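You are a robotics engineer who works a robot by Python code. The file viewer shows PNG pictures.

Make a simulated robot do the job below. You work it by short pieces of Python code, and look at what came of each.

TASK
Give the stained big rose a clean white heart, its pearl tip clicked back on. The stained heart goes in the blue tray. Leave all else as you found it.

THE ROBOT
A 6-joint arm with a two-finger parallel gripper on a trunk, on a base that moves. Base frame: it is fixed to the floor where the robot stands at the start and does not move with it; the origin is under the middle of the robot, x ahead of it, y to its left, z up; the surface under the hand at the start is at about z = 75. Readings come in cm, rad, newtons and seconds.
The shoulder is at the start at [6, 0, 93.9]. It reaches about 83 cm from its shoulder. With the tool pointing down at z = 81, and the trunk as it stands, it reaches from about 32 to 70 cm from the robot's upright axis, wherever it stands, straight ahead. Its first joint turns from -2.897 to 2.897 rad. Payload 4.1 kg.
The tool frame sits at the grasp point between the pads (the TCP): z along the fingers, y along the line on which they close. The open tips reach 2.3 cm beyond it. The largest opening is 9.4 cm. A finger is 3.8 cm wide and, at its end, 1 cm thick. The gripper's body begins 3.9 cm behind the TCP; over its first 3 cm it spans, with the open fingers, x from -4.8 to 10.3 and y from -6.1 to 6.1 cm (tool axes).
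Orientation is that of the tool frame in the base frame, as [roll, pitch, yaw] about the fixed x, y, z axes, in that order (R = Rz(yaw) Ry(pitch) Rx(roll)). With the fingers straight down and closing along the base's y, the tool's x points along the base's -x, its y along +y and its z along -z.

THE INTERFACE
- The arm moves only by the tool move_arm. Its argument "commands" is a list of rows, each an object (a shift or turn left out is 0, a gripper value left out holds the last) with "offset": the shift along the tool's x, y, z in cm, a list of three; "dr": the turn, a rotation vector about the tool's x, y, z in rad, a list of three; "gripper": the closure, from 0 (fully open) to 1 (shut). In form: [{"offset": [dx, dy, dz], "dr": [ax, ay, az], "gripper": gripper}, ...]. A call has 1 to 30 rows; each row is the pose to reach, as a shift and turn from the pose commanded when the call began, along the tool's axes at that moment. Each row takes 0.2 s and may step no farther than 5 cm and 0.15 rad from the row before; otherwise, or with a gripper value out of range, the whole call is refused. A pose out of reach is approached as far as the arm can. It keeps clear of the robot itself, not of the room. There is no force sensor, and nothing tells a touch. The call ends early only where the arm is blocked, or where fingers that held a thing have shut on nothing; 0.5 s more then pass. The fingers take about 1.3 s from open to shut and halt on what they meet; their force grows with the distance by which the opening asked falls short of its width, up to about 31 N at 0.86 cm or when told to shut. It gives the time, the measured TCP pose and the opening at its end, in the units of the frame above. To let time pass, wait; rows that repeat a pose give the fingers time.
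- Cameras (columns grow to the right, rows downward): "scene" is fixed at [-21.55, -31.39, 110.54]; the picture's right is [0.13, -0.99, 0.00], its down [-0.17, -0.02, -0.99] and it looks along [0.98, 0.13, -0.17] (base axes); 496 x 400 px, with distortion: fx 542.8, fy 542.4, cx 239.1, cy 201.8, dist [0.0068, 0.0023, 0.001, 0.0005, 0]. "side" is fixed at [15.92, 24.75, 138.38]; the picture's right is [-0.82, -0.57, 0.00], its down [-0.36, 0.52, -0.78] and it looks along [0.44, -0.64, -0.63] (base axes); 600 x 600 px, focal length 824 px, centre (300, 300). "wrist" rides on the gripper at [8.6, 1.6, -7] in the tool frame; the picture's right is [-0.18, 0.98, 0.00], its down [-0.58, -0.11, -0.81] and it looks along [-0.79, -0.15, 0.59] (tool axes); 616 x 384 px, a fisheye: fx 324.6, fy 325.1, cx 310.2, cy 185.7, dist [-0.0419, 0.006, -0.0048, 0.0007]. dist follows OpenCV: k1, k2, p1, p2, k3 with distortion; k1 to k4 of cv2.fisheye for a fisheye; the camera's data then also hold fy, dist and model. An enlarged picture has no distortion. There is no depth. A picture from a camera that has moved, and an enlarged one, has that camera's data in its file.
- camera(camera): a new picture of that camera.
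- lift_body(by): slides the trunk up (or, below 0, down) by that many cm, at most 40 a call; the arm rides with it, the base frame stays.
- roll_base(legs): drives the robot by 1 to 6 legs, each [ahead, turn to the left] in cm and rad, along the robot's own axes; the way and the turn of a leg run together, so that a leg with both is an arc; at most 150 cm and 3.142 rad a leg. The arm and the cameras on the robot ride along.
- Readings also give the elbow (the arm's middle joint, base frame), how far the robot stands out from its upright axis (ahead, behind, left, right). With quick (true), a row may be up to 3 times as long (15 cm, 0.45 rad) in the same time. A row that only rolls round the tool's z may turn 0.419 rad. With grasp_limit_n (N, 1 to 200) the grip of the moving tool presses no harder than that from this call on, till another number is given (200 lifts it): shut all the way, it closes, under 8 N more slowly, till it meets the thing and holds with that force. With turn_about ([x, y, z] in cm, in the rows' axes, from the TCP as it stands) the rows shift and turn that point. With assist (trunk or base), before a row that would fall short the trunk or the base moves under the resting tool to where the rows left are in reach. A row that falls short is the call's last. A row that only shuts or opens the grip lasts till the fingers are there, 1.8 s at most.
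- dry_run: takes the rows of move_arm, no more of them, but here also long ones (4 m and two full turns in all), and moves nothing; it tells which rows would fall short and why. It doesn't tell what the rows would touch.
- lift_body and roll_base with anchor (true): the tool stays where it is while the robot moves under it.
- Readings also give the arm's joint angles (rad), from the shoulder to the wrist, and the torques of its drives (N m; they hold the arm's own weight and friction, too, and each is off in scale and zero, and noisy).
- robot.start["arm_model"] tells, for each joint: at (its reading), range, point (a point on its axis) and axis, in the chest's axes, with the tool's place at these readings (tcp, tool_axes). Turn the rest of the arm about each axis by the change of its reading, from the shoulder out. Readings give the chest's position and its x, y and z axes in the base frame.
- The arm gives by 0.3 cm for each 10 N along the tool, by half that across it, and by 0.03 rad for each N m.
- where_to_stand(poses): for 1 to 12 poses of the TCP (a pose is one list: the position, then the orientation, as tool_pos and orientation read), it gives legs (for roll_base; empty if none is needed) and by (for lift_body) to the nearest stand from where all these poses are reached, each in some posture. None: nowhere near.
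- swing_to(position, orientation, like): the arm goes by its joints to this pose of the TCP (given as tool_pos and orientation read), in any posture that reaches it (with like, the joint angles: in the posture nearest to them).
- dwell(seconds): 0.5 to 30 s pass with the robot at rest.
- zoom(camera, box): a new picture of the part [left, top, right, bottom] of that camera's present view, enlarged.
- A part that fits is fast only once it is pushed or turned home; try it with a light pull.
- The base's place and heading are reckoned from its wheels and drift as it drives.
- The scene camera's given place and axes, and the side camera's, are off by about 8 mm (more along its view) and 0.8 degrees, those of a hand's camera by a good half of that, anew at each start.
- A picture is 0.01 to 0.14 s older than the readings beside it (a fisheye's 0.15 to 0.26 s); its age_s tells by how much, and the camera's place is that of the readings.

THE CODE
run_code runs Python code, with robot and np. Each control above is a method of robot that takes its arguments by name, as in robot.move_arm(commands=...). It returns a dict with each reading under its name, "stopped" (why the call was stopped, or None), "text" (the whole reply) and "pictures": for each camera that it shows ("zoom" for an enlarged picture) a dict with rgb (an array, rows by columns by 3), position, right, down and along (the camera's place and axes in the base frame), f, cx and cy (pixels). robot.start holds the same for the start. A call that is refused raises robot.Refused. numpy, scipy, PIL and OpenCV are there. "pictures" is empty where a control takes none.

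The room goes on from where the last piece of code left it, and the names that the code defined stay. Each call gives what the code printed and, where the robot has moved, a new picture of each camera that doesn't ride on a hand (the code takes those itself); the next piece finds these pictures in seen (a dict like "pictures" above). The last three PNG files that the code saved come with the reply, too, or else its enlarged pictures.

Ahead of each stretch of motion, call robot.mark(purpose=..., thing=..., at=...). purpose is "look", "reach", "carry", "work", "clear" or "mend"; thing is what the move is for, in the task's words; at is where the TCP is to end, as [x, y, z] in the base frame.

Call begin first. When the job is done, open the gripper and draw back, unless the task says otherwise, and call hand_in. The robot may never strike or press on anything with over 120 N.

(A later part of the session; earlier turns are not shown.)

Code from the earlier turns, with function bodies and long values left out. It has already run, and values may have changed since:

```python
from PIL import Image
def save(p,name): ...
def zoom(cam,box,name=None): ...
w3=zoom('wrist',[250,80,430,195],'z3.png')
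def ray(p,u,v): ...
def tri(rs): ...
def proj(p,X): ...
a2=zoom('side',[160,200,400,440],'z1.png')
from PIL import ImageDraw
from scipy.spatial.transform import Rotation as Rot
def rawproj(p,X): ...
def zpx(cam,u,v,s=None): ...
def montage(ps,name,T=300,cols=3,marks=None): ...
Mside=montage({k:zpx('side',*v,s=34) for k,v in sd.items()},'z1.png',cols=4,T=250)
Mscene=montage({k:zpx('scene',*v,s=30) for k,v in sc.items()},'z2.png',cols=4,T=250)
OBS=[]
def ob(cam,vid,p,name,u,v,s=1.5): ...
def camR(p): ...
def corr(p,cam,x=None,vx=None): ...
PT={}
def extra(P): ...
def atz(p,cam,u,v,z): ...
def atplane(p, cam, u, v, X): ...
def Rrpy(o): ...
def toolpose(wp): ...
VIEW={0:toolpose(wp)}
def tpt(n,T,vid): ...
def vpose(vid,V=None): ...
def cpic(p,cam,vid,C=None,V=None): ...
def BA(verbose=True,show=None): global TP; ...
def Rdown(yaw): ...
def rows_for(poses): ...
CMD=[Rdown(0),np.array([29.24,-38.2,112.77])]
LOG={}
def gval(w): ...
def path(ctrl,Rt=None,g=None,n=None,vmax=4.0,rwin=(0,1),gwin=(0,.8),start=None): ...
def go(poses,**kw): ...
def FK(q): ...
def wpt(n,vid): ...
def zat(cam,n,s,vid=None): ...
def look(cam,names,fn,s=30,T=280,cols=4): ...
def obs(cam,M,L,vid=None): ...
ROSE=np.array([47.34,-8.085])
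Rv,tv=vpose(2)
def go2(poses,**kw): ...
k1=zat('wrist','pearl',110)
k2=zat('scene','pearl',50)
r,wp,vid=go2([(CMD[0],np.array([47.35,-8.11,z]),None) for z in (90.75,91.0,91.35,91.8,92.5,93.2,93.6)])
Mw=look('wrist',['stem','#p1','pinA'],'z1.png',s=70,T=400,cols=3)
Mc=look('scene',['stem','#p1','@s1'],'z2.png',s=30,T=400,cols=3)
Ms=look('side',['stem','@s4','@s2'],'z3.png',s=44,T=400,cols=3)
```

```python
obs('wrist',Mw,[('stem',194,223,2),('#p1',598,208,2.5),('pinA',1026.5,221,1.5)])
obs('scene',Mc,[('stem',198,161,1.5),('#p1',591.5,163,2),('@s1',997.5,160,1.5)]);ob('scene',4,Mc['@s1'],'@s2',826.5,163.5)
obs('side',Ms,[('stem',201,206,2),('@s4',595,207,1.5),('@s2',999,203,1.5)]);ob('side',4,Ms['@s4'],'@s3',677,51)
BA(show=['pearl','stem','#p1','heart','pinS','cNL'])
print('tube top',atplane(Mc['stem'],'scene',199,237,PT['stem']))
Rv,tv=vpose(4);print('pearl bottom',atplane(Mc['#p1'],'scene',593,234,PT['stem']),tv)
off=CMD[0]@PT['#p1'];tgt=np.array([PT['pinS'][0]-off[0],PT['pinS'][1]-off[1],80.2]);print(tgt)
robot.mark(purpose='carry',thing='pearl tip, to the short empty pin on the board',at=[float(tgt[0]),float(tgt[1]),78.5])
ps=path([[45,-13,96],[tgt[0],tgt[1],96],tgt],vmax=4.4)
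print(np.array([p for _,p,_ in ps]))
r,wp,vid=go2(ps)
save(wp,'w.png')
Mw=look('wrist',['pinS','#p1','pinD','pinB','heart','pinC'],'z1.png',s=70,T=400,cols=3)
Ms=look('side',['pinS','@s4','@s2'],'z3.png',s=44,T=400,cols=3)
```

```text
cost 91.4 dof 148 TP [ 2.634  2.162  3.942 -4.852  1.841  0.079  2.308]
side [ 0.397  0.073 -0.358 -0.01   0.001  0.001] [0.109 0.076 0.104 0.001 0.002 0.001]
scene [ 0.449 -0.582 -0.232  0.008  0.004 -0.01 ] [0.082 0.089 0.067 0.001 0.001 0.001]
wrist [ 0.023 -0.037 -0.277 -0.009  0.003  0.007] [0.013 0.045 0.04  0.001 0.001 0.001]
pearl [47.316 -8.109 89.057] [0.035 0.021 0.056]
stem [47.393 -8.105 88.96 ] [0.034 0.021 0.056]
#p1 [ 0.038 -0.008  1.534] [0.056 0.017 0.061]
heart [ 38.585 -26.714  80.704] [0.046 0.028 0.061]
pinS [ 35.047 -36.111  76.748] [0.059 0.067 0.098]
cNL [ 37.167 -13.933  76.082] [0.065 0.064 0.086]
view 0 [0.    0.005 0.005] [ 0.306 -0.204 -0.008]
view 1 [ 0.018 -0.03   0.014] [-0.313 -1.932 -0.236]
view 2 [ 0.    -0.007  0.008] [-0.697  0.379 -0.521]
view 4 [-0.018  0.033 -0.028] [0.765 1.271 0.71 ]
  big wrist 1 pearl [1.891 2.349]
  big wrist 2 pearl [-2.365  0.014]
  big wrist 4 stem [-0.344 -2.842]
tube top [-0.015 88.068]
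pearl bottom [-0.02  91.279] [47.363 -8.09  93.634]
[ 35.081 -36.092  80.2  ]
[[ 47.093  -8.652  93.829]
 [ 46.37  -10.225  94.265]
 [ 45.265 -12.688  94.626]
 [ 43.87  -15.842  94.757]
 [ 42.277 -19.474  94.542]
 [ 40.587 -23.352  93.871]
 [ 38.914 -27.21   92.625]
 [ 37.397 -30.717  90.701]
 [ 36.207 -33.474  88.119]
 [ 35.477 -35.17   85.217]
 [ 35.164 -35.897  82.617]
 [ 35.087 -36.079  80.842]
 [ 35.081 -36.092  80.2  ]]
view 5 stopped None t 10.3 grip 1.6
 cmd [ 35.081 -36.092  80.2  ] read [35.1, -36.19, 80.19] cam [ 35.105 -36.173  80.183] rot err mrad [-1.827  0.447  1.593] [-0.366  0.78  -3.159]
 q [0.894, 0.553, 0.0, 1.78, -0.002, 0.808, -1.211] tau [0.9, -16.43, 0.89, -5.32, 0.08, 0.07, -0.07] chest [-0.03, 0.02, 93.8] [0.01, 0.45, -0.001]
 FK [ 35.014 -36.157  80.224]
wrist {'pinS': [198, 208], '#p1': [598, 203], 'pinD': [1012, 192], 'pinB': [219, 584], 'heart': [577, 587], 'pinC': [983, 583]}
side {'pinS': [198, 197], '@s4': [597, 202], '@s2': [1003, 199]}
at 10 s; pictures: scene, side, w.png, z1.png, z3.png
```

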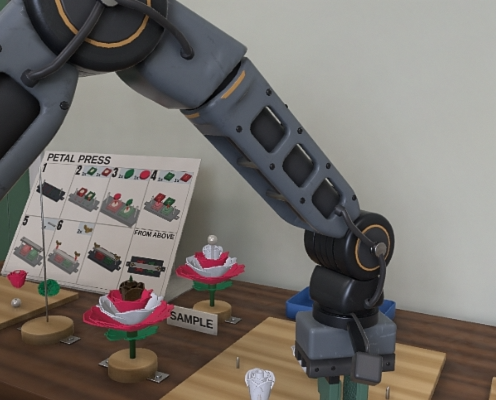

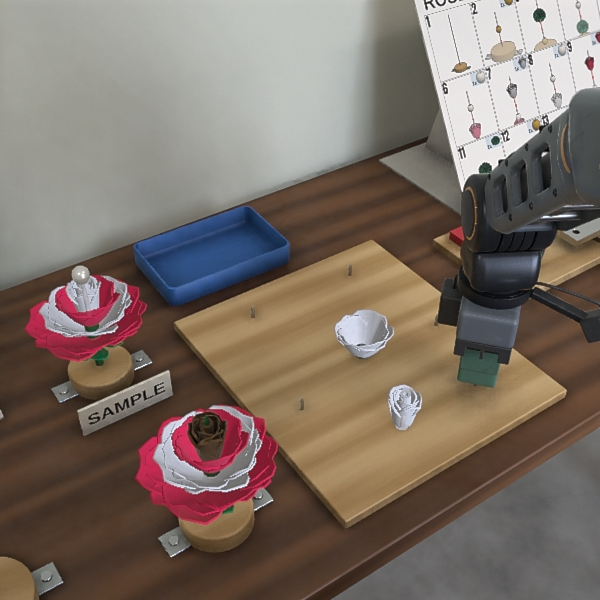

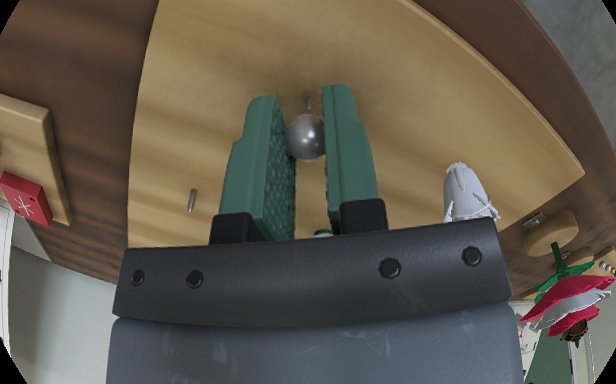

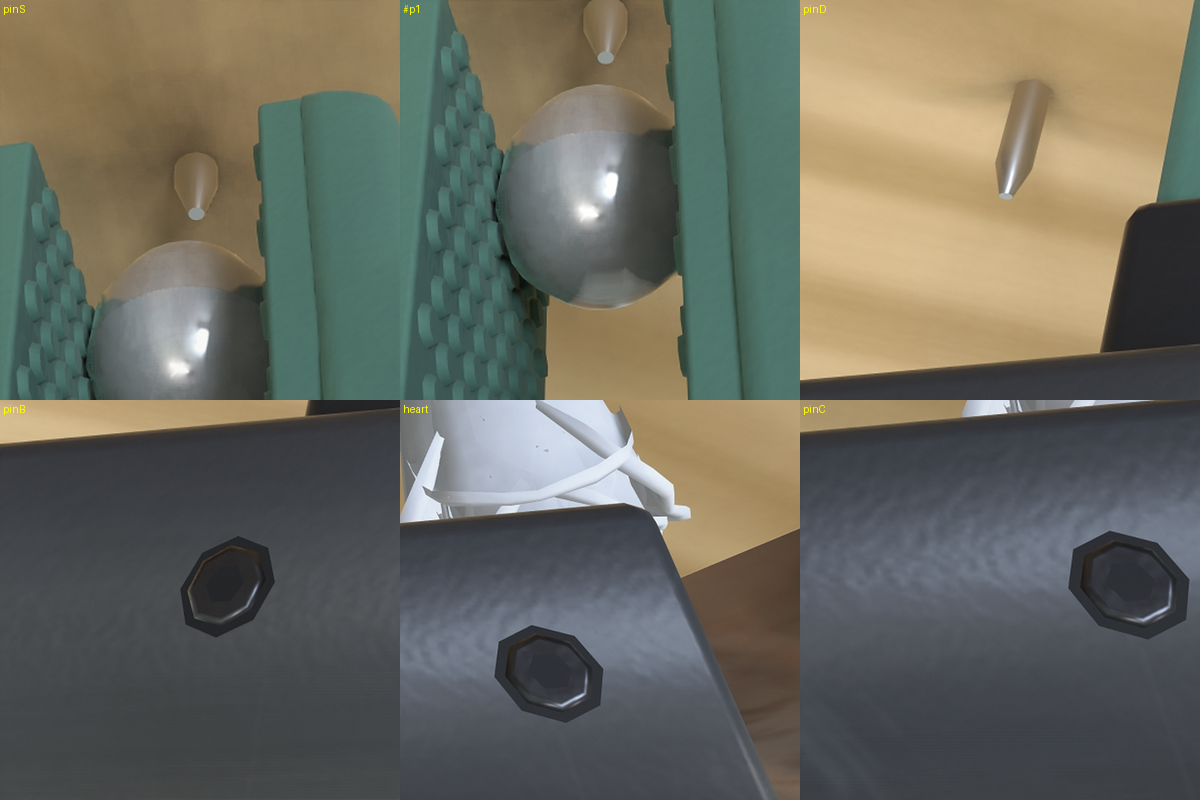

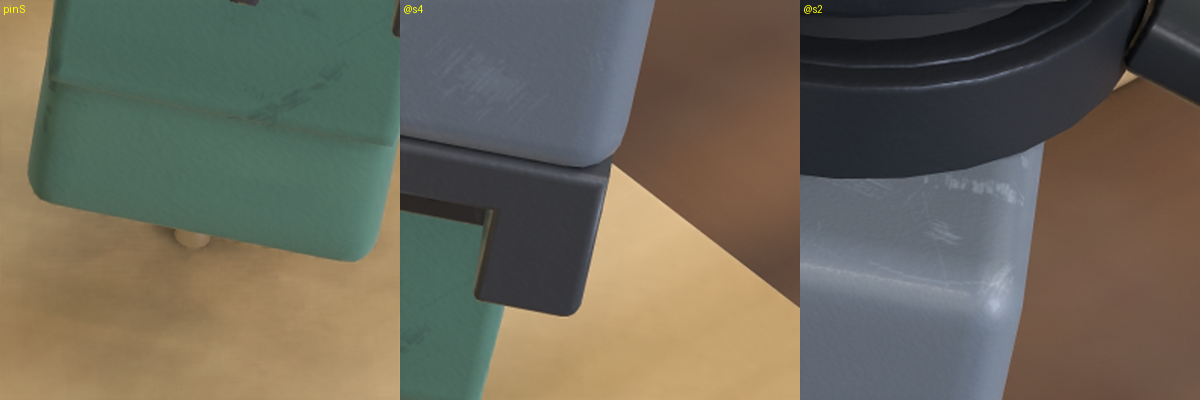

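```python
obs('wrist',Mw,[('pinS',196.5,213.5,1.5),('pinD',1006,196,1.5)])
for i,o in enumerate(OBS):
    if o[3] in('pearl','#p1') and o[0]=='wrist': OBS[i]=o[:6]+(6,)
BA(show=['pearl','stem','#p1','heart','pinS','pinD','cNL'])
print('pinS base',atplane(Mw['pinS'] if 0 else Mside['pinS'],'side',126.5,387,PT['pinS']),'pinC base',atplane(Mside['pinC'],'side',624,159,PT['pinC']),atplane(Mscene['pinD'],'scene',871,183,PT['pinD']))
for v in (2,3,4):
    Rv,tv=vpose(v);print(v,'stem in tool',Rv.T@(PT['stem']-tv))
Rv,tv=vpose(5);print('pinS in tool',Rv.T@(PT['pinS']-tv),tv)
Mc=look('scene',['@s3','@s4','stem'],'z2.png',s=30,T=400,cols=3)
a4=zat('side',[47.39,-8.1,87],90);save(a4,'z3.png')
```

```text
cost 77.8 dof 152 TP [ 2.631  2.163  3.944 -4.853  1.84   0.08   2.307]
side [ 0.398  0.103 -0.376 -0.009  0.     0.001] [0.104 0.073 0.099 0.001 0.001 0.001]
scene [ 0.456 -0.555 -0.237  0.009  0.004 -0.01 ] [0.076 0.088 0.058 0.001 0.001 0.001]
wrist [ 0.023 -0.036 -0.28  -0.009  0.003  0.006] [0.013 0.045 0.04  0.001 0.001 0.001]
pearl [47.352 -8.115 89.061] [0.039 0.023 0.056]
stem [47.397 -8.112 88.965] [0.034 0.02  0.056]
#p1 [ 0.042 -0.009  1.531] [0.101 0.022 0.065]
heart [ 38.592 -26.729  80.716] [0.042 0.025 0.059]
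pinS [ 35.048 -36.104  76.796] [0.046 0.025 0.068]
pinD [ 42.838 -42.299  77.803] [0.053 0.029 0.059]
cNL [ 37.168 -13.947  76.102] [0.064 0.063 0.084]
view 0 [0.006 0.001 0.014] [ 0.156 -0.65  -0.152]
view 1 [ 0.017 -0.038  0.014] [-0.803 -1.656 -0.071]
view 2 [ 0.001 -0.008  0.013] [-0.656  0.336 -0.506]
view 4 [-0.016  0.029 -0.023] [0.593 1.145 0.68 ]
view 5 [-0.005  0.018 -0.019] [0.228 0.235 0.228]
  big wrist 4 stem [-0.444 -2.611]
pinS base [ 0.024 76.183] pinC base [ 0.009 76.168] [ 0.009 76.181]
2 stem in tool [-0.021 -0.085  1.629]
3 stem in tool [-0.097 -0.082  1.595]
4 stem in tool [-0.035 -0.025  4.673]
pinS in tool [-0.018  0.054  3.392] [ 35.052 -36.156  80.188]
scene {'@s3': [203, 162], '@s4': [597, 166], 'stem': [998, 159]}
at 10 s; pictures: z2.png, z3.png
```

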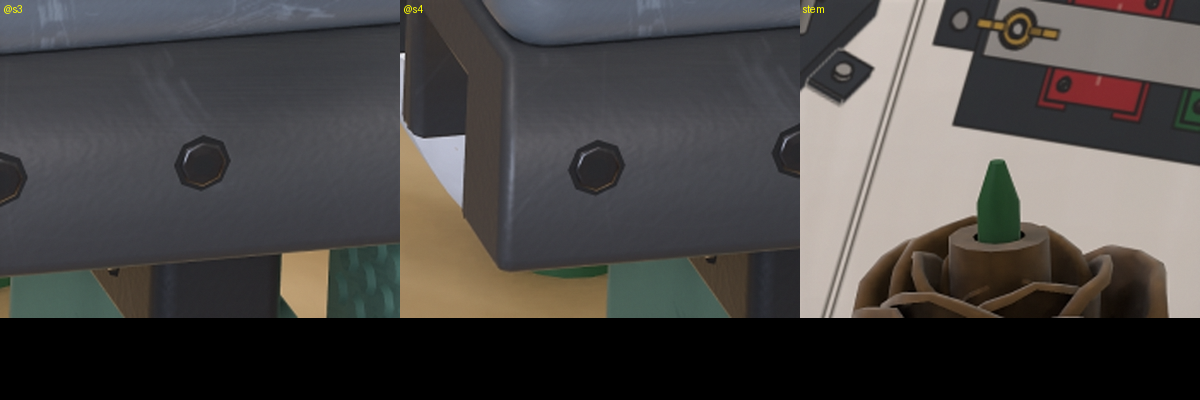

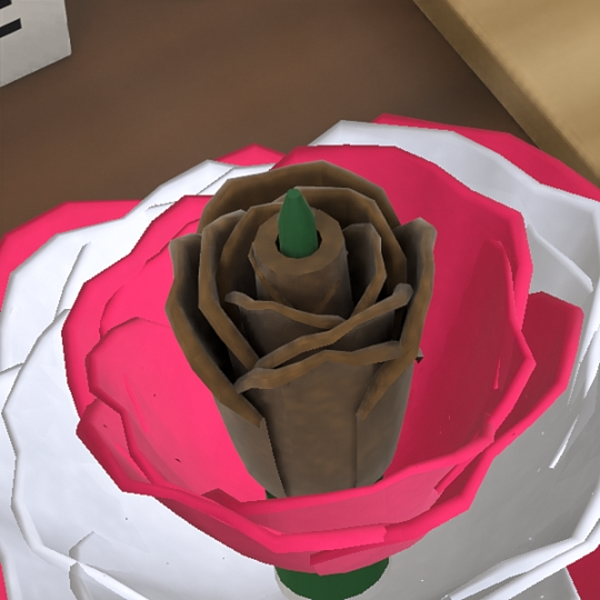

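```python
obs('scene',Mc,[('@s3',202.5,163,1.5),('@s4',597,167.5,1.5)])
PS=CMD[1][:2]+np.array([-0.03,0.04])
robot.mark(purpose='carry',thing='pearl tip, onto the short pin',at=[float(PS[0]),float(PS[1]),78.62])
r,wp,vid=go2([(CMD[0],np.array([*PS,z]),None) for z in (79.9,79.5,79.2,78.95,78.75,78.62)])
k=zat('wrist','#p1',70);print(proj(cpic(k,'wrist',vid),wpt('#p1',vid))*400/616)
montage({'a':k,'b':zat('wrist','#p1',130)},'z1.png',T=400,cols=2);
```

```text
view 6 stopped None t 11.8 grip 1.6
 cmd [ 35.051 -36.052  78.62 ] read [35.02, -35.85, 78.57] cam [ 34.976 -36.119  78.672] rot err mrad [-1.826  0.449 -0.407] [-0.837  0.796 -4.515]
 q [0.892, 0.583, 0.0, 1.787, -0.002, 0.771, -1.211] tau [0.91, -16.56, 1.1, -5.23, 0.05, 0.07, -0.03] chest [-0.03, 0.01, 93.8] [0.01, 0.45, -0.001]
 FK [ 35.055 -36.059  78.648]
[197.82  203.396]
at 12 s; pictures: scene, side, z1.png
```

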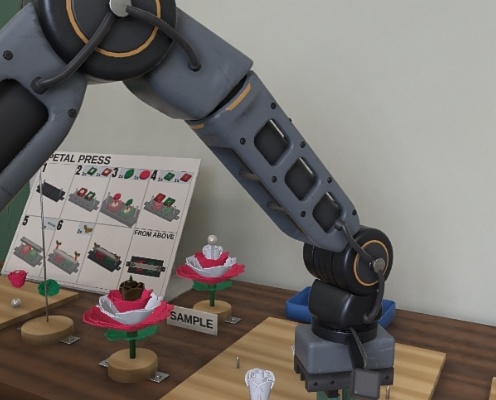

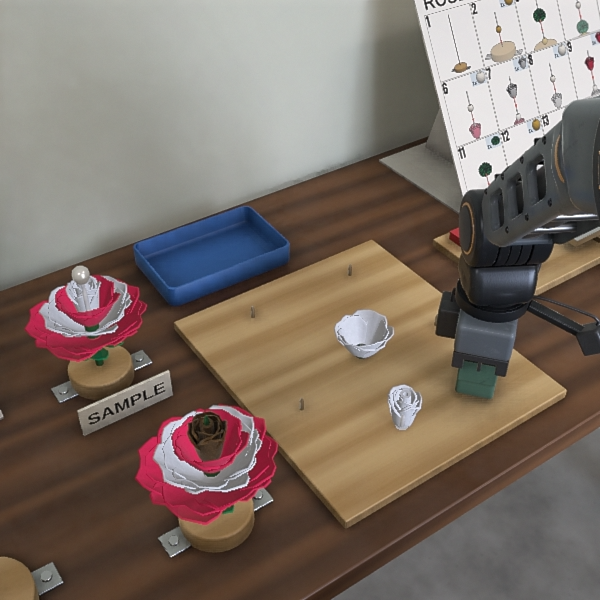

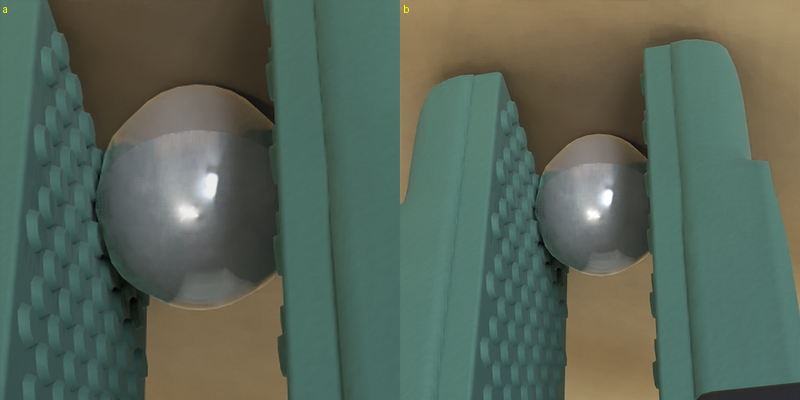

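```python
def overlay(p,cam,curves,vid=None):
    q=cpic(p,cam,max(VIEW) if vid is None else vid);im=Image.fromarray(p['rgb']);d=ImageDraw.Draw(im)
    for pts,col in curves:
        d.line([tuple(proj(q,X)) for X in pts],fill=col,width=1)
    o=dict(p);o['rgb']=np.array(im);return o
def circ(c,rad,z): return [np.array([c[0]+rad*np.cos(a),c[1]+rad*np.sin(a),z]) for a in np.linspace(0,2*np.pi,60)]
S=PT['stem'];cv=[(circ(S,3.0,86.35),(0,255,255)),(circ(S,1.65,87.45),(0,255,0)),(circ(S,.55,88.07),(255,255,0))]
Hh=PT['heart'];cw=[(circ(Hh,1.65,Hh[2]-.62),(0,200,0)),(circ(Hh,.55,Hh[2]),(255,0,0)),(circ(Hh,.55,76.18),(255,0,0))]
montage({'a':overlay(zat('side',[47.39,-8.1,86.5],100),'side',cv),'b':overlay(zat('scene',[47.39,-8.1,86.5],60),'scene',cv),'c':overlay(zat('side',Hh-[0,0,2],70),'side',cw),'d':overlay(zat('scene',Hh-[0,0,2],50),'scene',cw)},'z1.png',T=550,cols=2);
```

```text
at 12 s; pictures: z1.png
```

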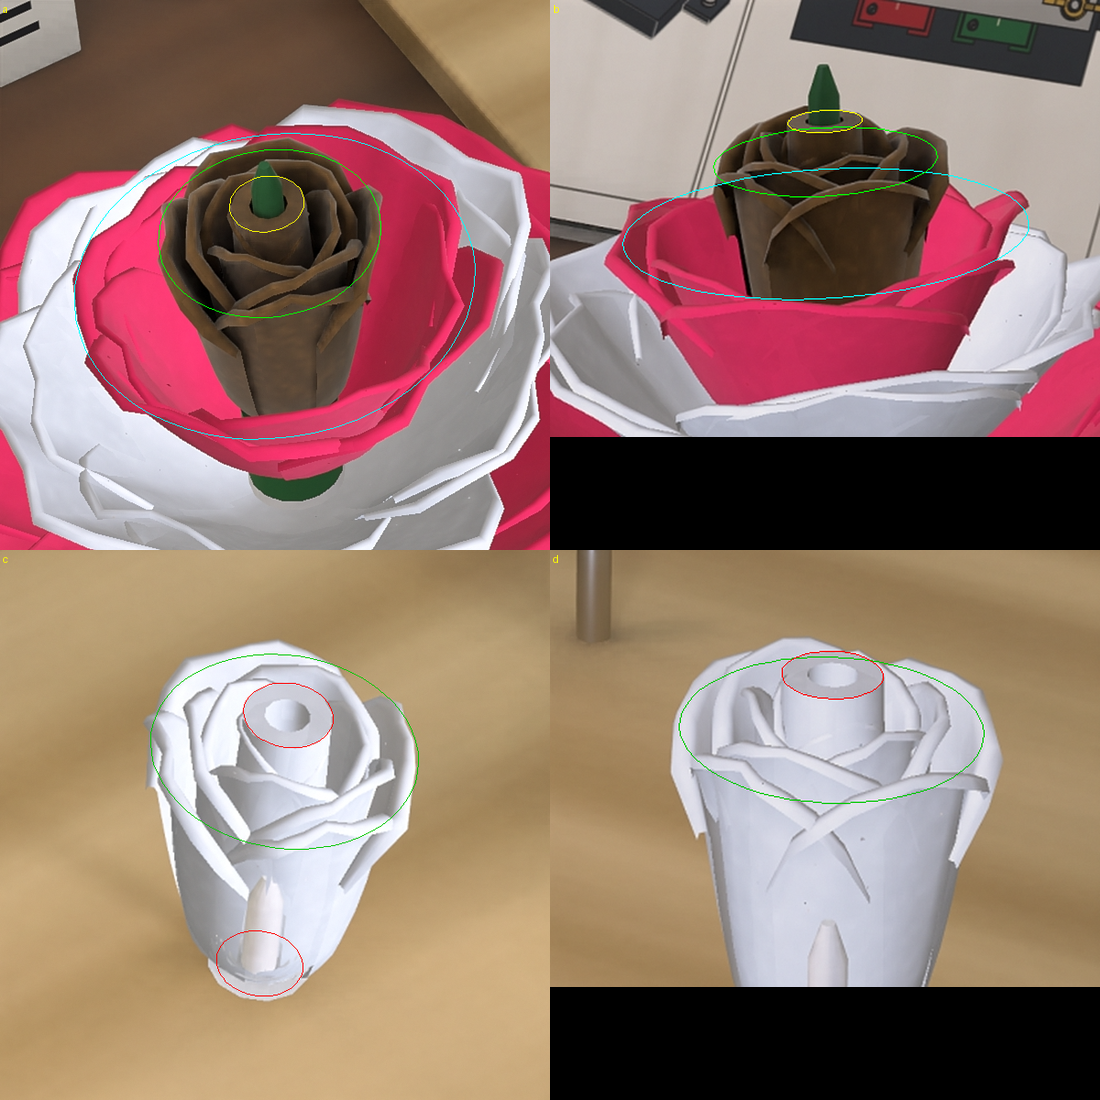

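```python
robot.mark(purpose='clear',thing='pearl tip, left on the short pin',at=[float(PS[0]),float(PS[1]),78.62])
r,wp,vid=go2([(CMD[0],CMD[1].copy(),gval(2.8))])
k1=zat('wrist','#p1',110);PEARLREF=(k1,CMD[1].copy())
ROSE=np.array([47.39,-8.12])
robot.mark(purpose='reach',thing='stained heart',at=[47.39,-8.12,88.9])
ps=path([[*PS,92],[*PS,100],[*ROSE,102],[*ROSE,100],[*ROSE,94],[*ROSE,88.9]],g=gval(5.2),vmax=4.6,gwin=(.2,.7))
print(np.array([p for _,p,_ in ps]))
r,wp,vid=go2(ps)
montage({'pearl':k1,'pearl side':zat('side',PT['pinS'],50),'w':zat('wrist',[47.39,-8.1,87],190),'sc':zat('scene',[47.39,-8.1,87],70)},'z1.png',T=500,cols=2);
```

```text
view 7 stopped None t 12.6 grip 2.77
 cmd [ 35.051 -36.052  78.62 ] read [35.01, -35.85, 78.55] cam [ 34.976 -36.108  78.662] rot err mrad [-1.826  0.449 -0.407] [-0.793  0.843 -4.515]
 q [0.892, 0.583, 0.0, 1.787, -0.002, 0.771, -1.211] tau [0.82, -17.0, 0.97, -5.12, 0.05, 0.12, -0.05] chest [-0.03, 0.02, 93.8] [0.01, 0.45, -0.001]
 FK [ 35.055 -36.059  78.648]
[[ 35.051 -36.051  79.119]
 [ 35.054 -36.044  80.534]
 [ 35.086 -35.972  82.742]
 [ 35.228 -35.652  85.6  ]
 [ 35.643 -34.711  88.865]
 [ 36.499 -32.773  92.072]
 [ 37.785 -29.861  94.739]
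 [ 39.348 -26.323  96.71 ]
 [ 41.047 -22.479  98.029]
 [ 42.779 -18.558  98.735]
 [ 44.459 -14.754  98.781]
 [ 45.974 -11.326  97.934]
 [ 47.016  -8.966  95.764]
 [ 47.343  -8.227  93.02 ]
 [ 47.388  -8.125  90.814]
 [ 47.39   -8.12   89.399]
 [ 47.39   -8.12   88.9  ]]
view 8 stopped None t 16.4 grip 5.21
 cmd [47.39 -8.12 88.9 ] read [47.41, -7.97, 88.83] cam [47.412 -8.215 88.898] rot err mrad [-2.766  3.299 -2.404] [-2.057 -0.041 -4.332]
 q [0.19, 0.291, 0.0, 1.887, -0.003, 0.967, -0.506] tau [0.83, -13.85, 1.05, -6.45, 0.07, 0.13, -0.05] chest [-0.02, 0.02, 93.8] [0.01, 0.45, -0.001]
 FK [47.335 -7.994 88.823]
at 16 s; pictures: scene, side, z1.png
```

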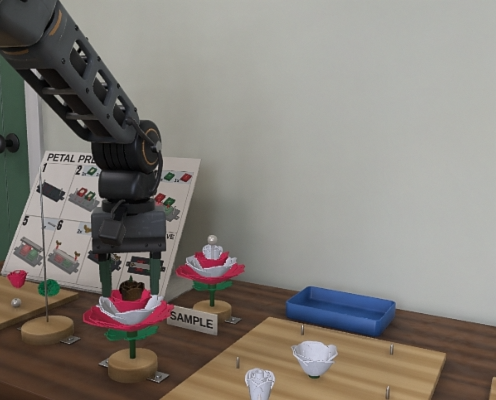

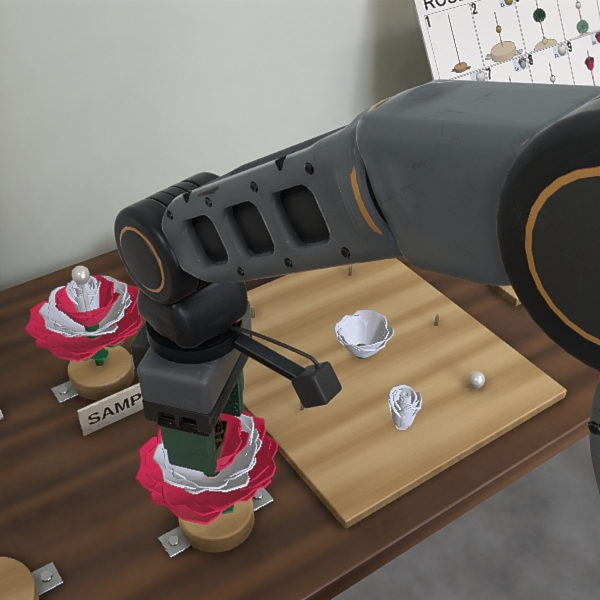

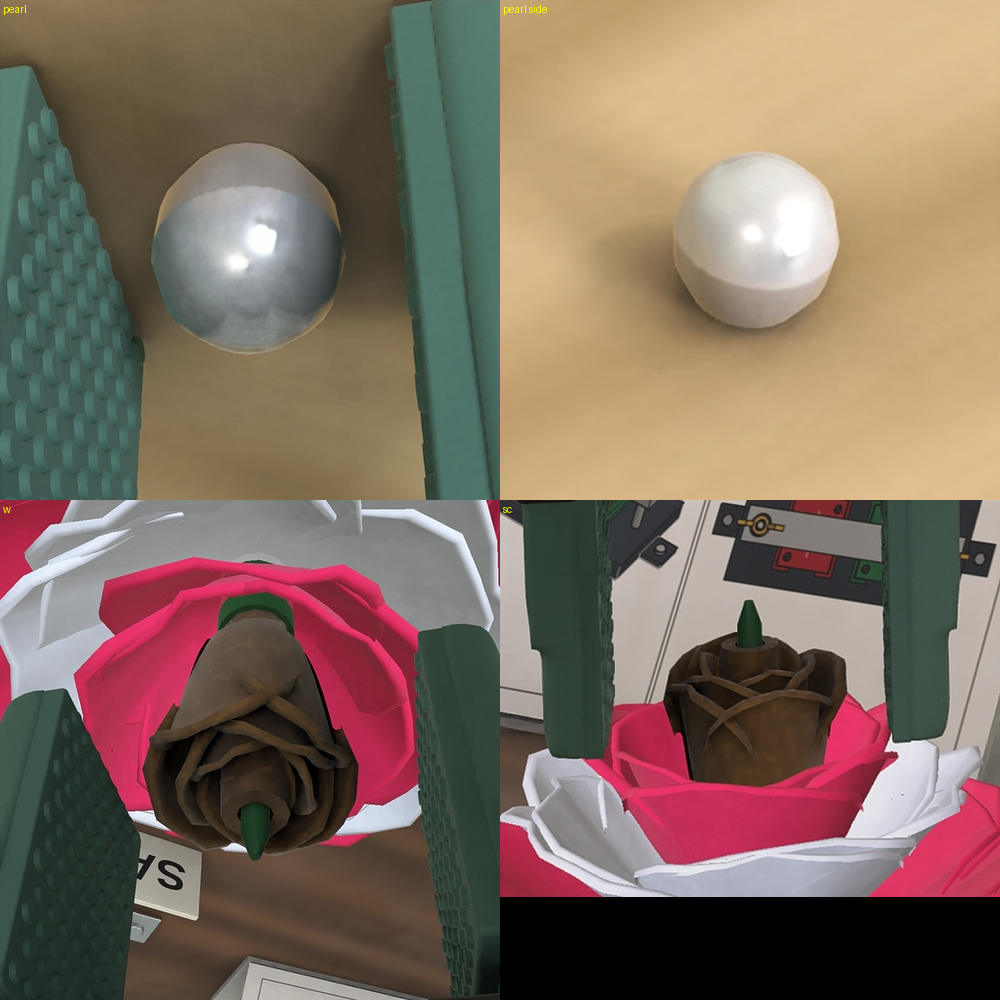

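```python
robot.mark(purpose='reach',thing='stained heart',at=[47.39,-8.12,88.9])
r,wp,vid=go2([(CMD[0],CMD[1].copy(),1.0)],grasp_limit_n=7)
montage({'w':zat('wrist',[47.39,-8.1,87],190),'sc':zat('scene',[47.39,-8.1,87],70)},'z1.png',T=500,cols=2);
# tray geometry
tz=zoom('side',[125,195,300,310],'z2.png');ts=zoom('scene',[278,275,402,345],'z3.png')
```

```text
view 9 stopped None t 18.4 grip 3.18
 cmd [47.39 -8.12 88.9 ] read [47.42, -7.96, 88.88] cam [47.416 -8.199 88.952] rot err mrad [-4.665  2.672 -2.4  ] [-2.48  -0.613 -4.36 ]
 q [0.19, 0.29, 0.0, 1.887, -0.005, 0.967, -0.506] tau [0.82, -13.46, 1.0, -5.99, 0.06, 0.11, -0.05] chest [-0.03, 0.02, 93.8] [0.01, 0.45, -0.001]
 FK [47.335 -8.024 88.865]
at 18 s; pictures: scene, side, z1.png, z2.png, z3.png
```

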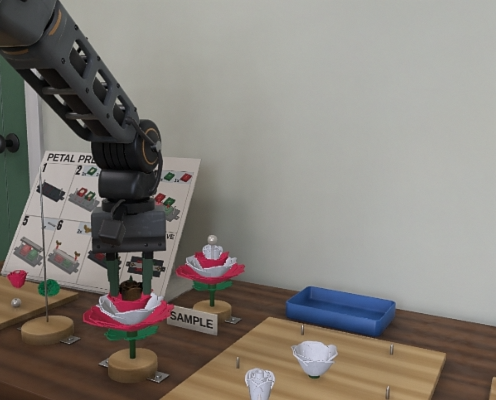

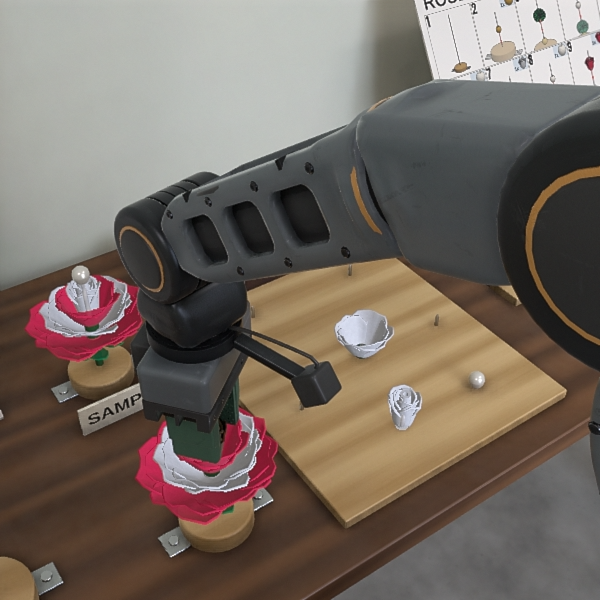

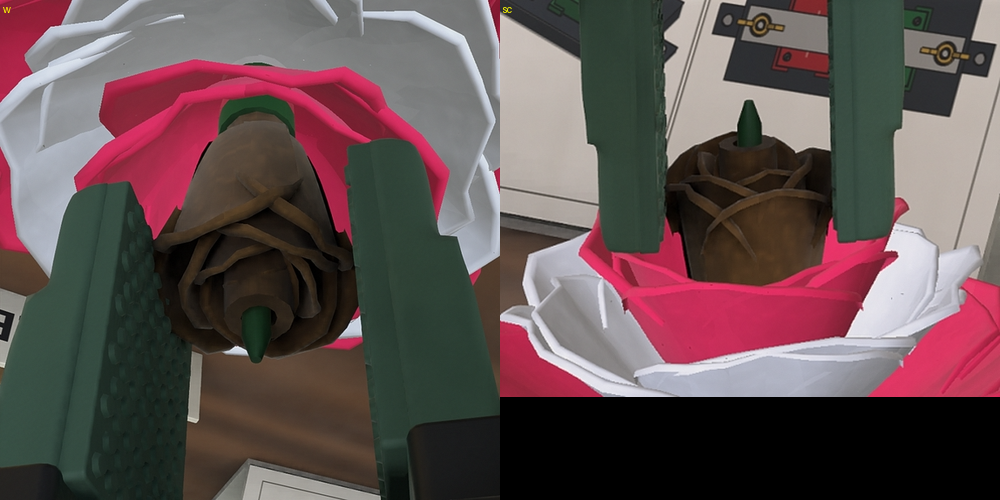

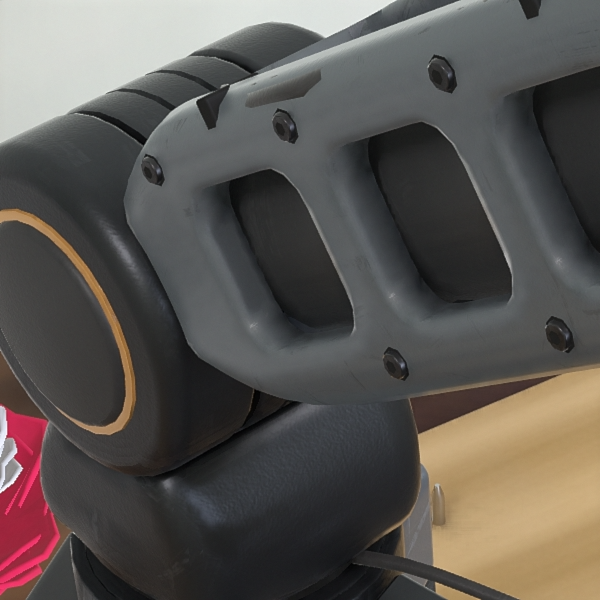

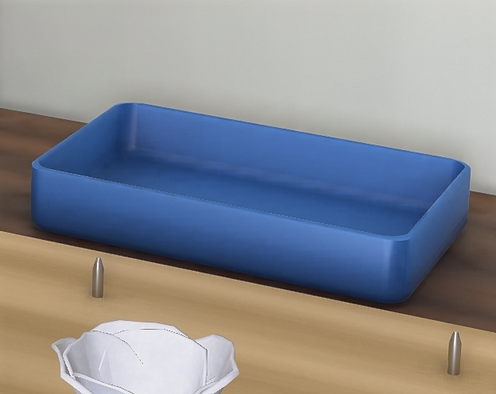

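```python
robot.mark(purpose='work',thing='stained heart: slide it off the stem',at=[47.39,-8.14,96.0])
r,wp,vid=go2(path([[47.39,-8.15,89.5],[47.39,-8.15,96.0]],n=9))
montage({'w':zat('wrist',[47.39,-8.1,91],190),'sc':zat('scene',[47.39,-8.1,90],100),'sd':zat('side',[47.39,-8.1,89],140)},'z1.png',T=420,cols=3);
def T2(*L): return tri([ray(cpic(p,c,0),u,v) for p,c,u,v in L])
TC={}
TC['FR']=T2((a2,'side',217,15),(ts,'scene',468,165),(w3,'wrist',178,446))
TC['NR']=T2((a2,'side',324,108),(ts,'scene',400,239),(w3,'wrist',211,340))
TC['NL']=T2((a2,'side',28,219),(ts,'scene',31,164),(w3,'wrist',470,377))
TC['FL']=T2((ts,'scene',122,103),(w3,'wrist',409,473))
print(TC)
print('tray bottom',atplane(ts,'scene',398,303,TC['NR'][0]),'floor',atplane(ts,'scene',130,150,TC['FL'][0]-[.6,.4,0]))
print('wall foot',[atz(a2,'side',u,v,75.0) for u,v in[(0,82),(230,0)]])
```

```text
view 10 stopped None t 20.7 grip 3.18
 cmd [47.39 -8.15 96.  ] read [47.33, -8.26, 96.03] cam [47.452 -8.237 96.046] rot err mrad [-4.665  2.672 -2.4  ] [-1.451  0.23  -6.162]
 q [0.194, 0.202, 0.0, 1.775, -0.003, 1.164, -0.51] tau [0.65, -13.5, 1.17, -7.0, 0.08, 0.2, -0.03] chest [-0.03, 0.02, 93.8] [0.01, 0.45, -0.001]
 FK [47.399 -8.184 96.077]
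{'FR': (array([ 74.168, -47.713,  77.865]), [0.01, 0.01, 0.03]), 'NR': (array([ 64.268, -43.657,  78.063]), [0.08, 0.08, 0.05]), 'NL': (array([ 70.507, -28.473,  78.119]), [0.08, 0.07, 0.06]), 'FL': (array([ 80.285, -32.369,  77.913]), [0.02, 0.02])}
tray bottom [-0.009 75.287] floor [ 0.03  75.781]
wall foot [array([ 82.531, -39.327,  75.   ]), array([ 77.258, -52.778,  75.   ])]
at 21 s; pictures: scene, side, z1.png
```

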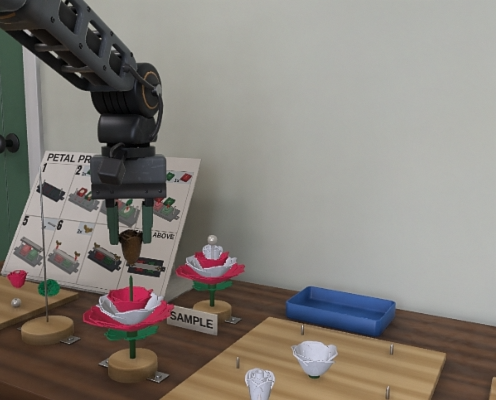

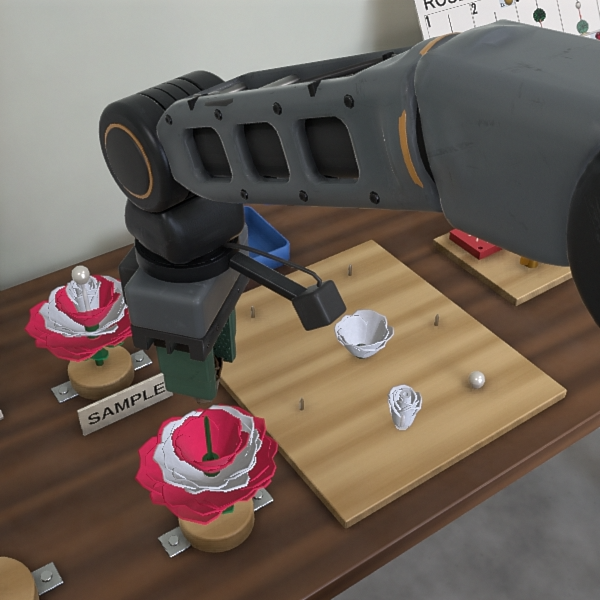

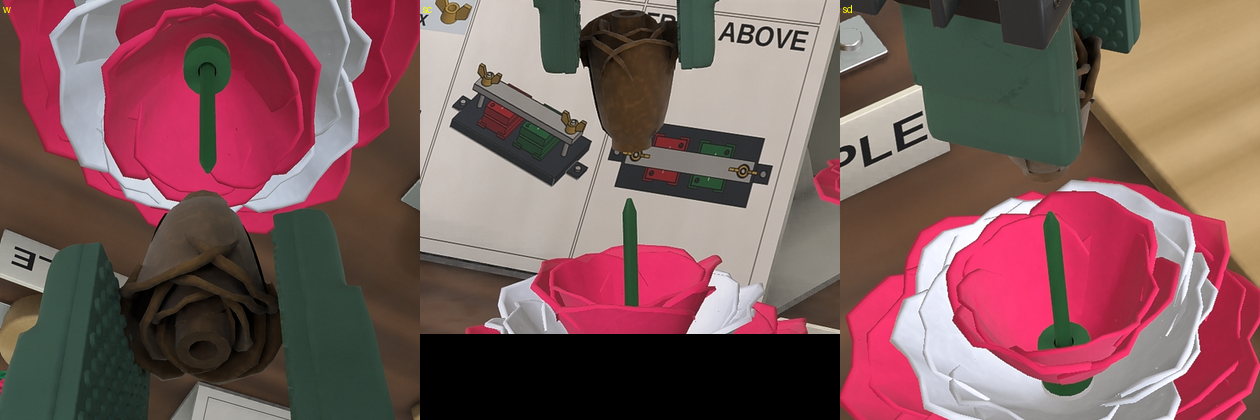

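```python
PT['stemb']=np.array([47.39,-8.11,83.53]);PT['#sb']=np.array([0,0,5.35]);PT['#st']=np.array([0,0,.8])
Mw=look('wrist',['stem','stemb','#st'],'z1.png',s=60,T=400,cols=3)
Mc=look('scene',['#sb','#st','@s1'],'z2.png',s=30,T=400,cols=3)
Ms=look('side',['stem','stemb','#sb','@s4'],'z3.png',s=36,T=300,cols=4)
tc=np.mean([TC[k][0] for k in TC],axis=0);un=np.array([.927,-.375,0]);uu=np.array([.375,.927,0])
hb=tc+2.3*un+3.0*uu;hb[2]=75.5+0.42+0.1
az=np.arctan2(hb[1],hb[0]-6);tilt=np.radians(42)
Rtray=Rot.from_rotvec(tilt*np.array([np.sin(az),-np.cos(az),0])).as_matrix()@Rdown(az+np.pi/2)
ptray=hb-Rtray[:,2]*5.35;print(az,hb,ptray,Rtray)
ps=path([[52,-15,98],ptray-Rtray[:,2]*7+[0,0,11],ptray-Rtray[:,2]*2+[0,0,5],ptray],Rtray,vmax=4.0,rwin=(.03,.8))
print(len(ps));print(robot.dry_run(commands=rows_for(ps))['text'])
for R_,p_,_ in ps: print(p_,p_+R_@[0,0,5.35],p_+R_@[10.3,1.6,-6],p_+R_@[0,3,2.3])
```

```text
wrist {'stem': [202, 208], 'stemb': [600, 151], '#st': [1000, 201]}
scene {'#sb': [206, 156], '#st': [596, 161], '@s1': [1005, 157]}
side {'stem': [148, 147], 'stemb': [454, 152], '#sb': [753, 149], '@s4': [1050, 152]}
-0.4790822754567178 [ 75.564 -36.135  76.02 ] [ 72.387 -34.485  79.996] [[-0.461 -0.659  0.594]
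 [-0.887  0.343 -0.308]
 [-0.    -0.669 -0.743]]
17
every row is in reach
[47.631 -8.501 96.096] [47.631 -8.501 90.746] [ 37.35  -10.223 102.096] [46.687 -5.654 93.796]
[48.345 -9.491 96.31 ] [48.373 -9.523 90.961] [ 38.047 -11.257 102.267] [47.39  -6.665 93.988]
[ 49.516 -11.015  96.521] [ 49.698 -11.219  91.178] [ 39.134 -13.026 102.25 ] [48.511 -8.308 94.08 ]
[ 51.101 -12.972  96.634] [ 51.495 -13.388  91.315] [ 40.636 -15.319 102.077] [ 50.044 -10.43   94.044]
[ 53.04  -15.266  96.587] [ 53.698 -15.917  91.317] [ 42.513 -18.032 101.704] [ 51.938 -12.931  93.825]
[ 55.257 -17.8    96.328] [ 56.228 -18.69   91.143] [ 44.711 -21.06  101.104] [ 54.132 -15.71   93.385]
[ 57.674 -20.479  95.813] [ 58.995 -21.594  90.75 ] [ 47.167 -24.293 100.252] [ 56.553 -18.666  92.69 ]
[ 60.203 -23.201  94.997] [ 61.9   -24.513  90.096] [ 49.803 -27.608  99.127] [ 59.121 -21.687  91.707]
[ 62.749 -25.858  93.839] [ 64.83  -27.326  89.134] [ 52.522 -30.874  97.701] [ 61.739 -24.653  90.401]
[ 65.198 -28.329  92.303] [ 67.659 -29.904  87.821] [ 55.207 -33.943  95.952] [ 64.294 -27.429  88.744]
[ 67.422 -30.478  90.38 ] [ 70.24  -32.112  86.136] [ 57.712 -36.655  93.874] [ 66.647 -29.868  86.73 ]
[ 69.277 -32.169  88.128] [ 72.419 -33.82   84.124] [ 59.875 -38.855  91.524] [ 68.647 -31.822  84.417]
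[ 70.654 -33.323  85.727] [ 73.831 -34.973  81.751] [ 61.288 -40.064  89.115] [ 70.041 -33.004  82.011]
[ 71.544 -33.982  83.464] [ 74.721 -35.632  79.489] [ 62.178 -40.724  86.853] [ 70.931 -33.664  79.748]
[ 72.051 -34.302  81.627] [ 75.228 -35.953  77.651] [ 62.685 -41.044  85.015] [ 71.438 -33.984  77.91 ]
[ 72.307 -34.443  80.423] [ 75.484 -36.093  76.447] [ 62.941 -41.184  83.811] [ 71.694 -34.124  76.706]
[ 72.387 -34.485  79.996] [ 75.564 -36.135  76.02 ] [ 63.022 -41.226  83.384] [ 71.775 -34.166  76.279]
at 21 s; pictures: scene, side, z1.png, z2.png, z3.png
```

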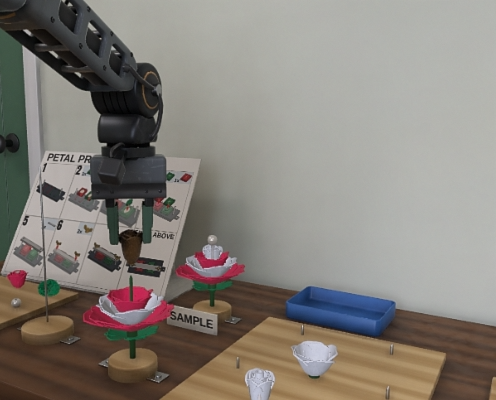

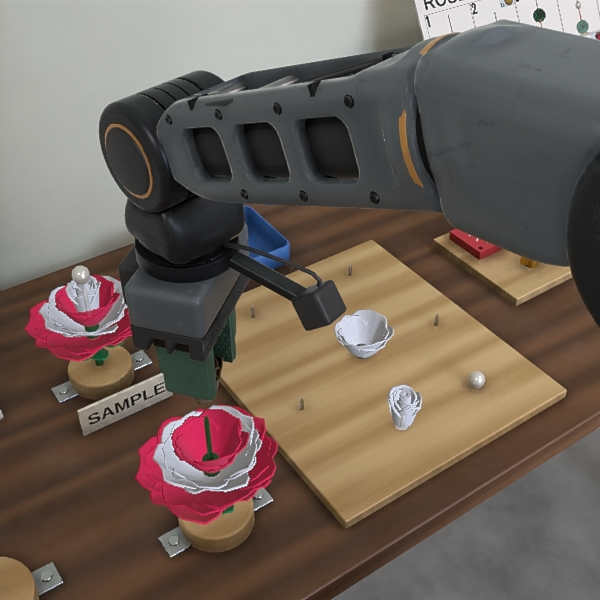

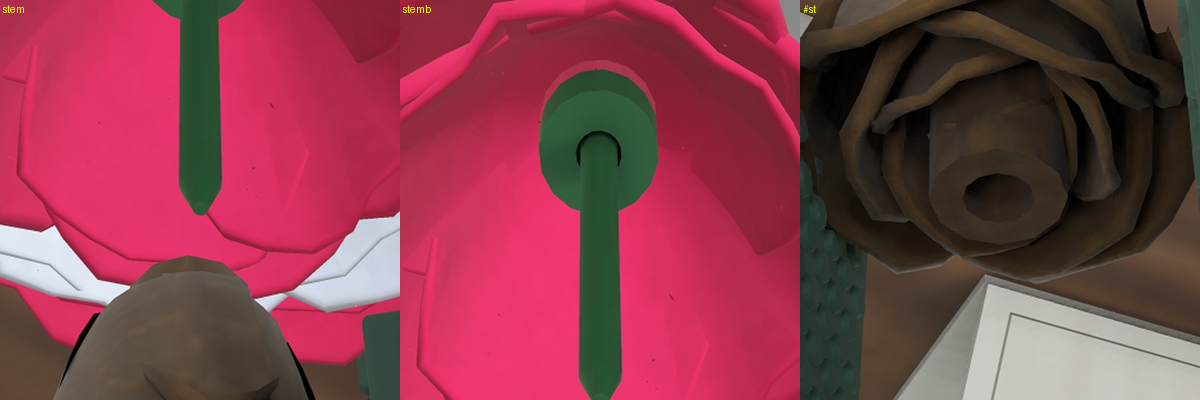

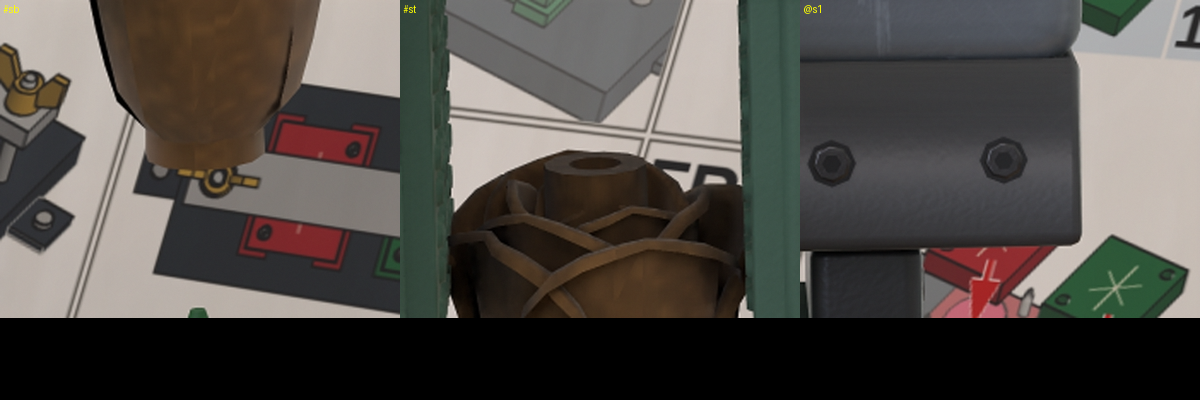

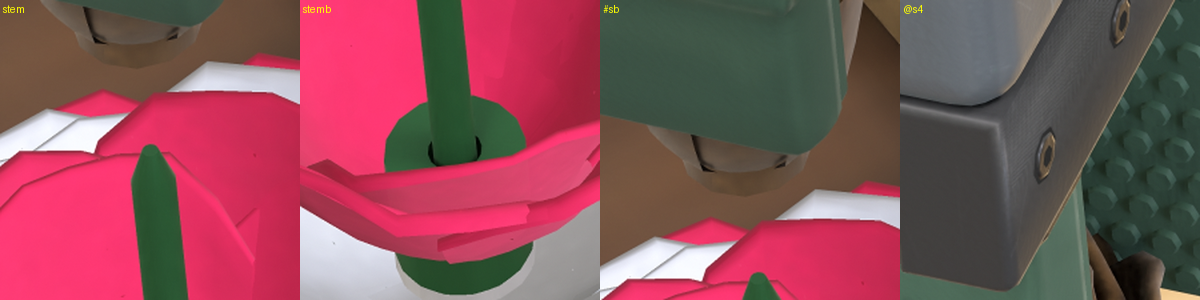

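```python
obs('wrist',Mw,[('stem',200.5,209,1.5),('stemb',598.5,151,2),('#st',998,198,2)])
obs('scene',Mc,[('#st',595,163,1.5),('@s1',1003.5,160.5,1.5)]);ob('scene',10,Mc['@s1'],'@s2',832,163.5)
obs('side',Ms,[('stem',150,148.5,1.5),('stemb',455,151,2),('@s4',1048,155,1.5)])
REF10=(Mw,Mc,Ms)
robot.mark(purpose='carry',thing='stained heart, into the blue tray',at=[float(a) for a in ptray])
r,wp,vid=go2(ps)
save(wp,'w.png')
montage({'sc':zat('scene',hb+[-2,1,3],110),'sd':zat('side',hb+[-2,1,3],170)},'z1.png',T=550,cols=2);
```

```text
view 11 stopped None t 24.5 grip 3.18
 cmd [ 72.387 -34.485  79.996] read [72.37, -34.47, 79.9] cam [ 72.57  -34.54   79.982] rot err mrad [-1.109  2.204  0.877] [ 2.392  0.861 -1.583]
 q [0.478, 1.189, 0.0, 0.759, -0.003, 0.461, -1.571] tau [1.14, -24.72, 1.06, -7.3, 0.15, -0.71, -0.12] chest [-0.03, 0.02, 93.8] [0.01, 0.45, -0.001]
 FK [ 72.409 -34.434  79.978]
at 24 s; pictures: scene, side, w.png, z1.png
```

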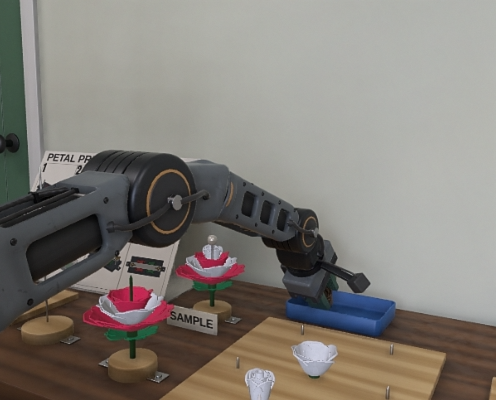

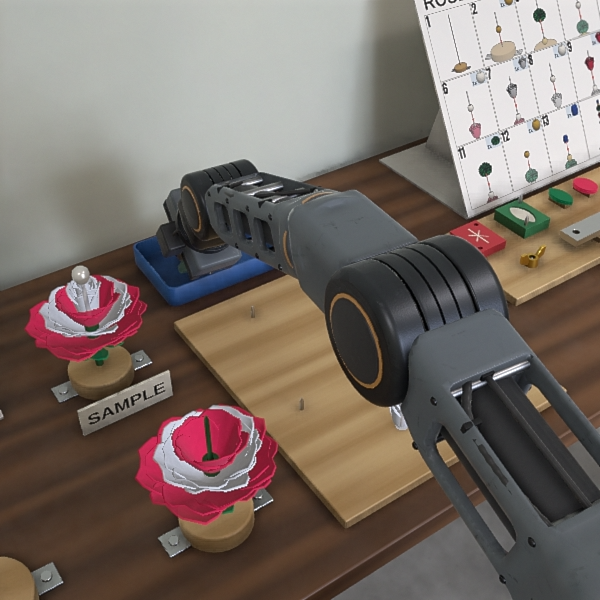

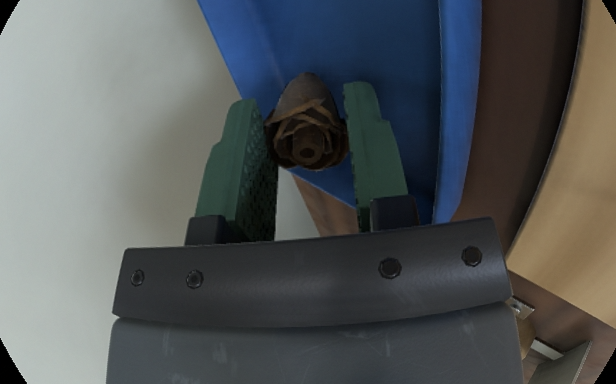

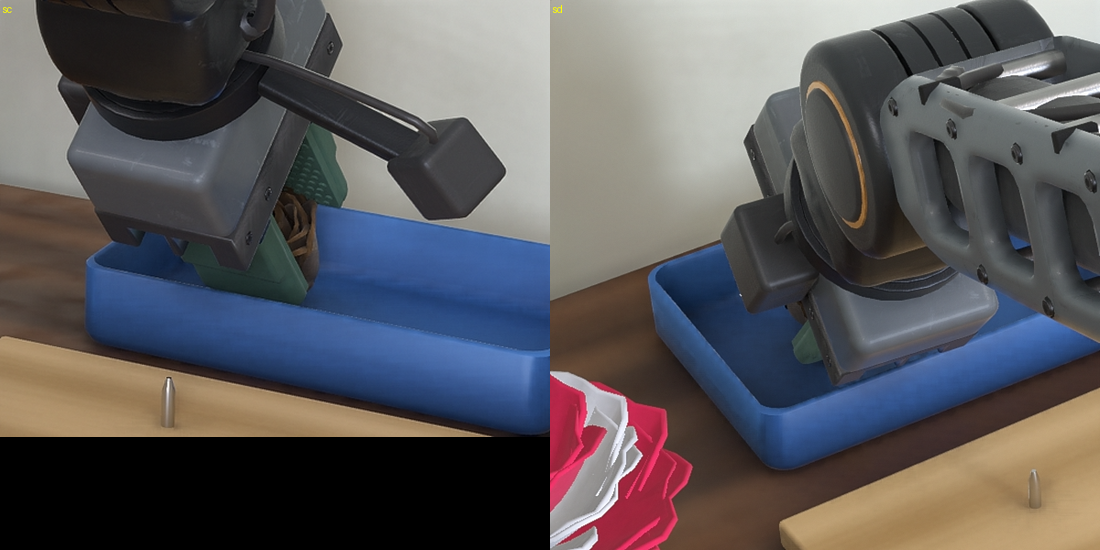

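```python
pb=ptray-Rtray[:,2]*5.0
robot.mark(purpose='clear',thing='stained heart, left in the blue tray',at=[float(a) for a in pb])
r,wp,vid=go2([(Rtray,ptray,gval(4.1))]+[(Rtray,ptray-Rtray[:,2]*d,None) for d in (.25,.7,1.3,2.2,3.4,4.5,5.0)])
save(wp,'w.png')
BA(show=['stem','stemb','#st','heart','pinS'])
```

```text
view 12 stopped None t 26.9 grip 4.05
 cmd [ 69.418 -32.942  83.712] read [69.38, -32.86, 83.67] cam [ 69.525 -32.877  83.766] rot err mrad [-2.459  1.776  1.878] [ 1.664 -0.991 -0.913]
 q [0.478, 0.969, 0.0, 1.063, -0.003, 0.377, -1.571] tau [0.46, -22.67, 0.97, -7.66, 0.0, -0.59, -0.03] chest [-0.03, 0.02, 93.8] [0.01, 0.45, -0.001]
 FK [ 69.386 -32.863  83.686]
cost 82.4 dof 168 TP [ 2.63   2.163  3.942 -4.852  1.84   0.08   2.307]
side [ 0.409  0.109 -0.36  -0.009  0.     0.002] [0.1   0.07  0.095 0.001 0.001 0.001]
scene [ 0.464 -0.56  -0.232  0.009  0.004 -0.01 ] [0.066 0.082 0.051 0.001 0.001 0.001]
wrist [ 0.023 -0.039 -0.279 -0.009  0.003  0.006] [0.013 0.045 0.039 0.001 0.001 0.001]
stem [47.385 -8.115 88.973] [0.03  0.018 0.055]
stemb [47.381 -8.124 83.548] [0.045 0.031 0.08 ]
#st [ 0.061 -0.004  0.783] [0.047 0.014 0.057]
heart [ 38.598 -26.729  80.72 ] [0.041 0.024 0.059]
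pinS [ 35.055 -36.102  76.794] [0.045 0.024 0.066]
view 0 [ 0.005 -0.001  0.018] [ 0.213 -0.634 -0.172]
view 1 [ 0.015 -0.041  0.021] [-0.785 -1.671 -0.055]
view 2 [ 0.    -0.011  0.02 ] [-0.641  0.351 -0.496]
view 4 [-0.019  0.026 -0.017] [0.579 1.267 0.724]
view 5 [-0.003  0.019 -0.018] [0.126 0.127 0.224]
view 10 [ 0.004  0.009 -0.025] [ 0.168 -0.013 -0.126]
  big wrist 4 stem [-0.377 -2.93 ]
at 27 s; pictures: scene, side, w.png
```

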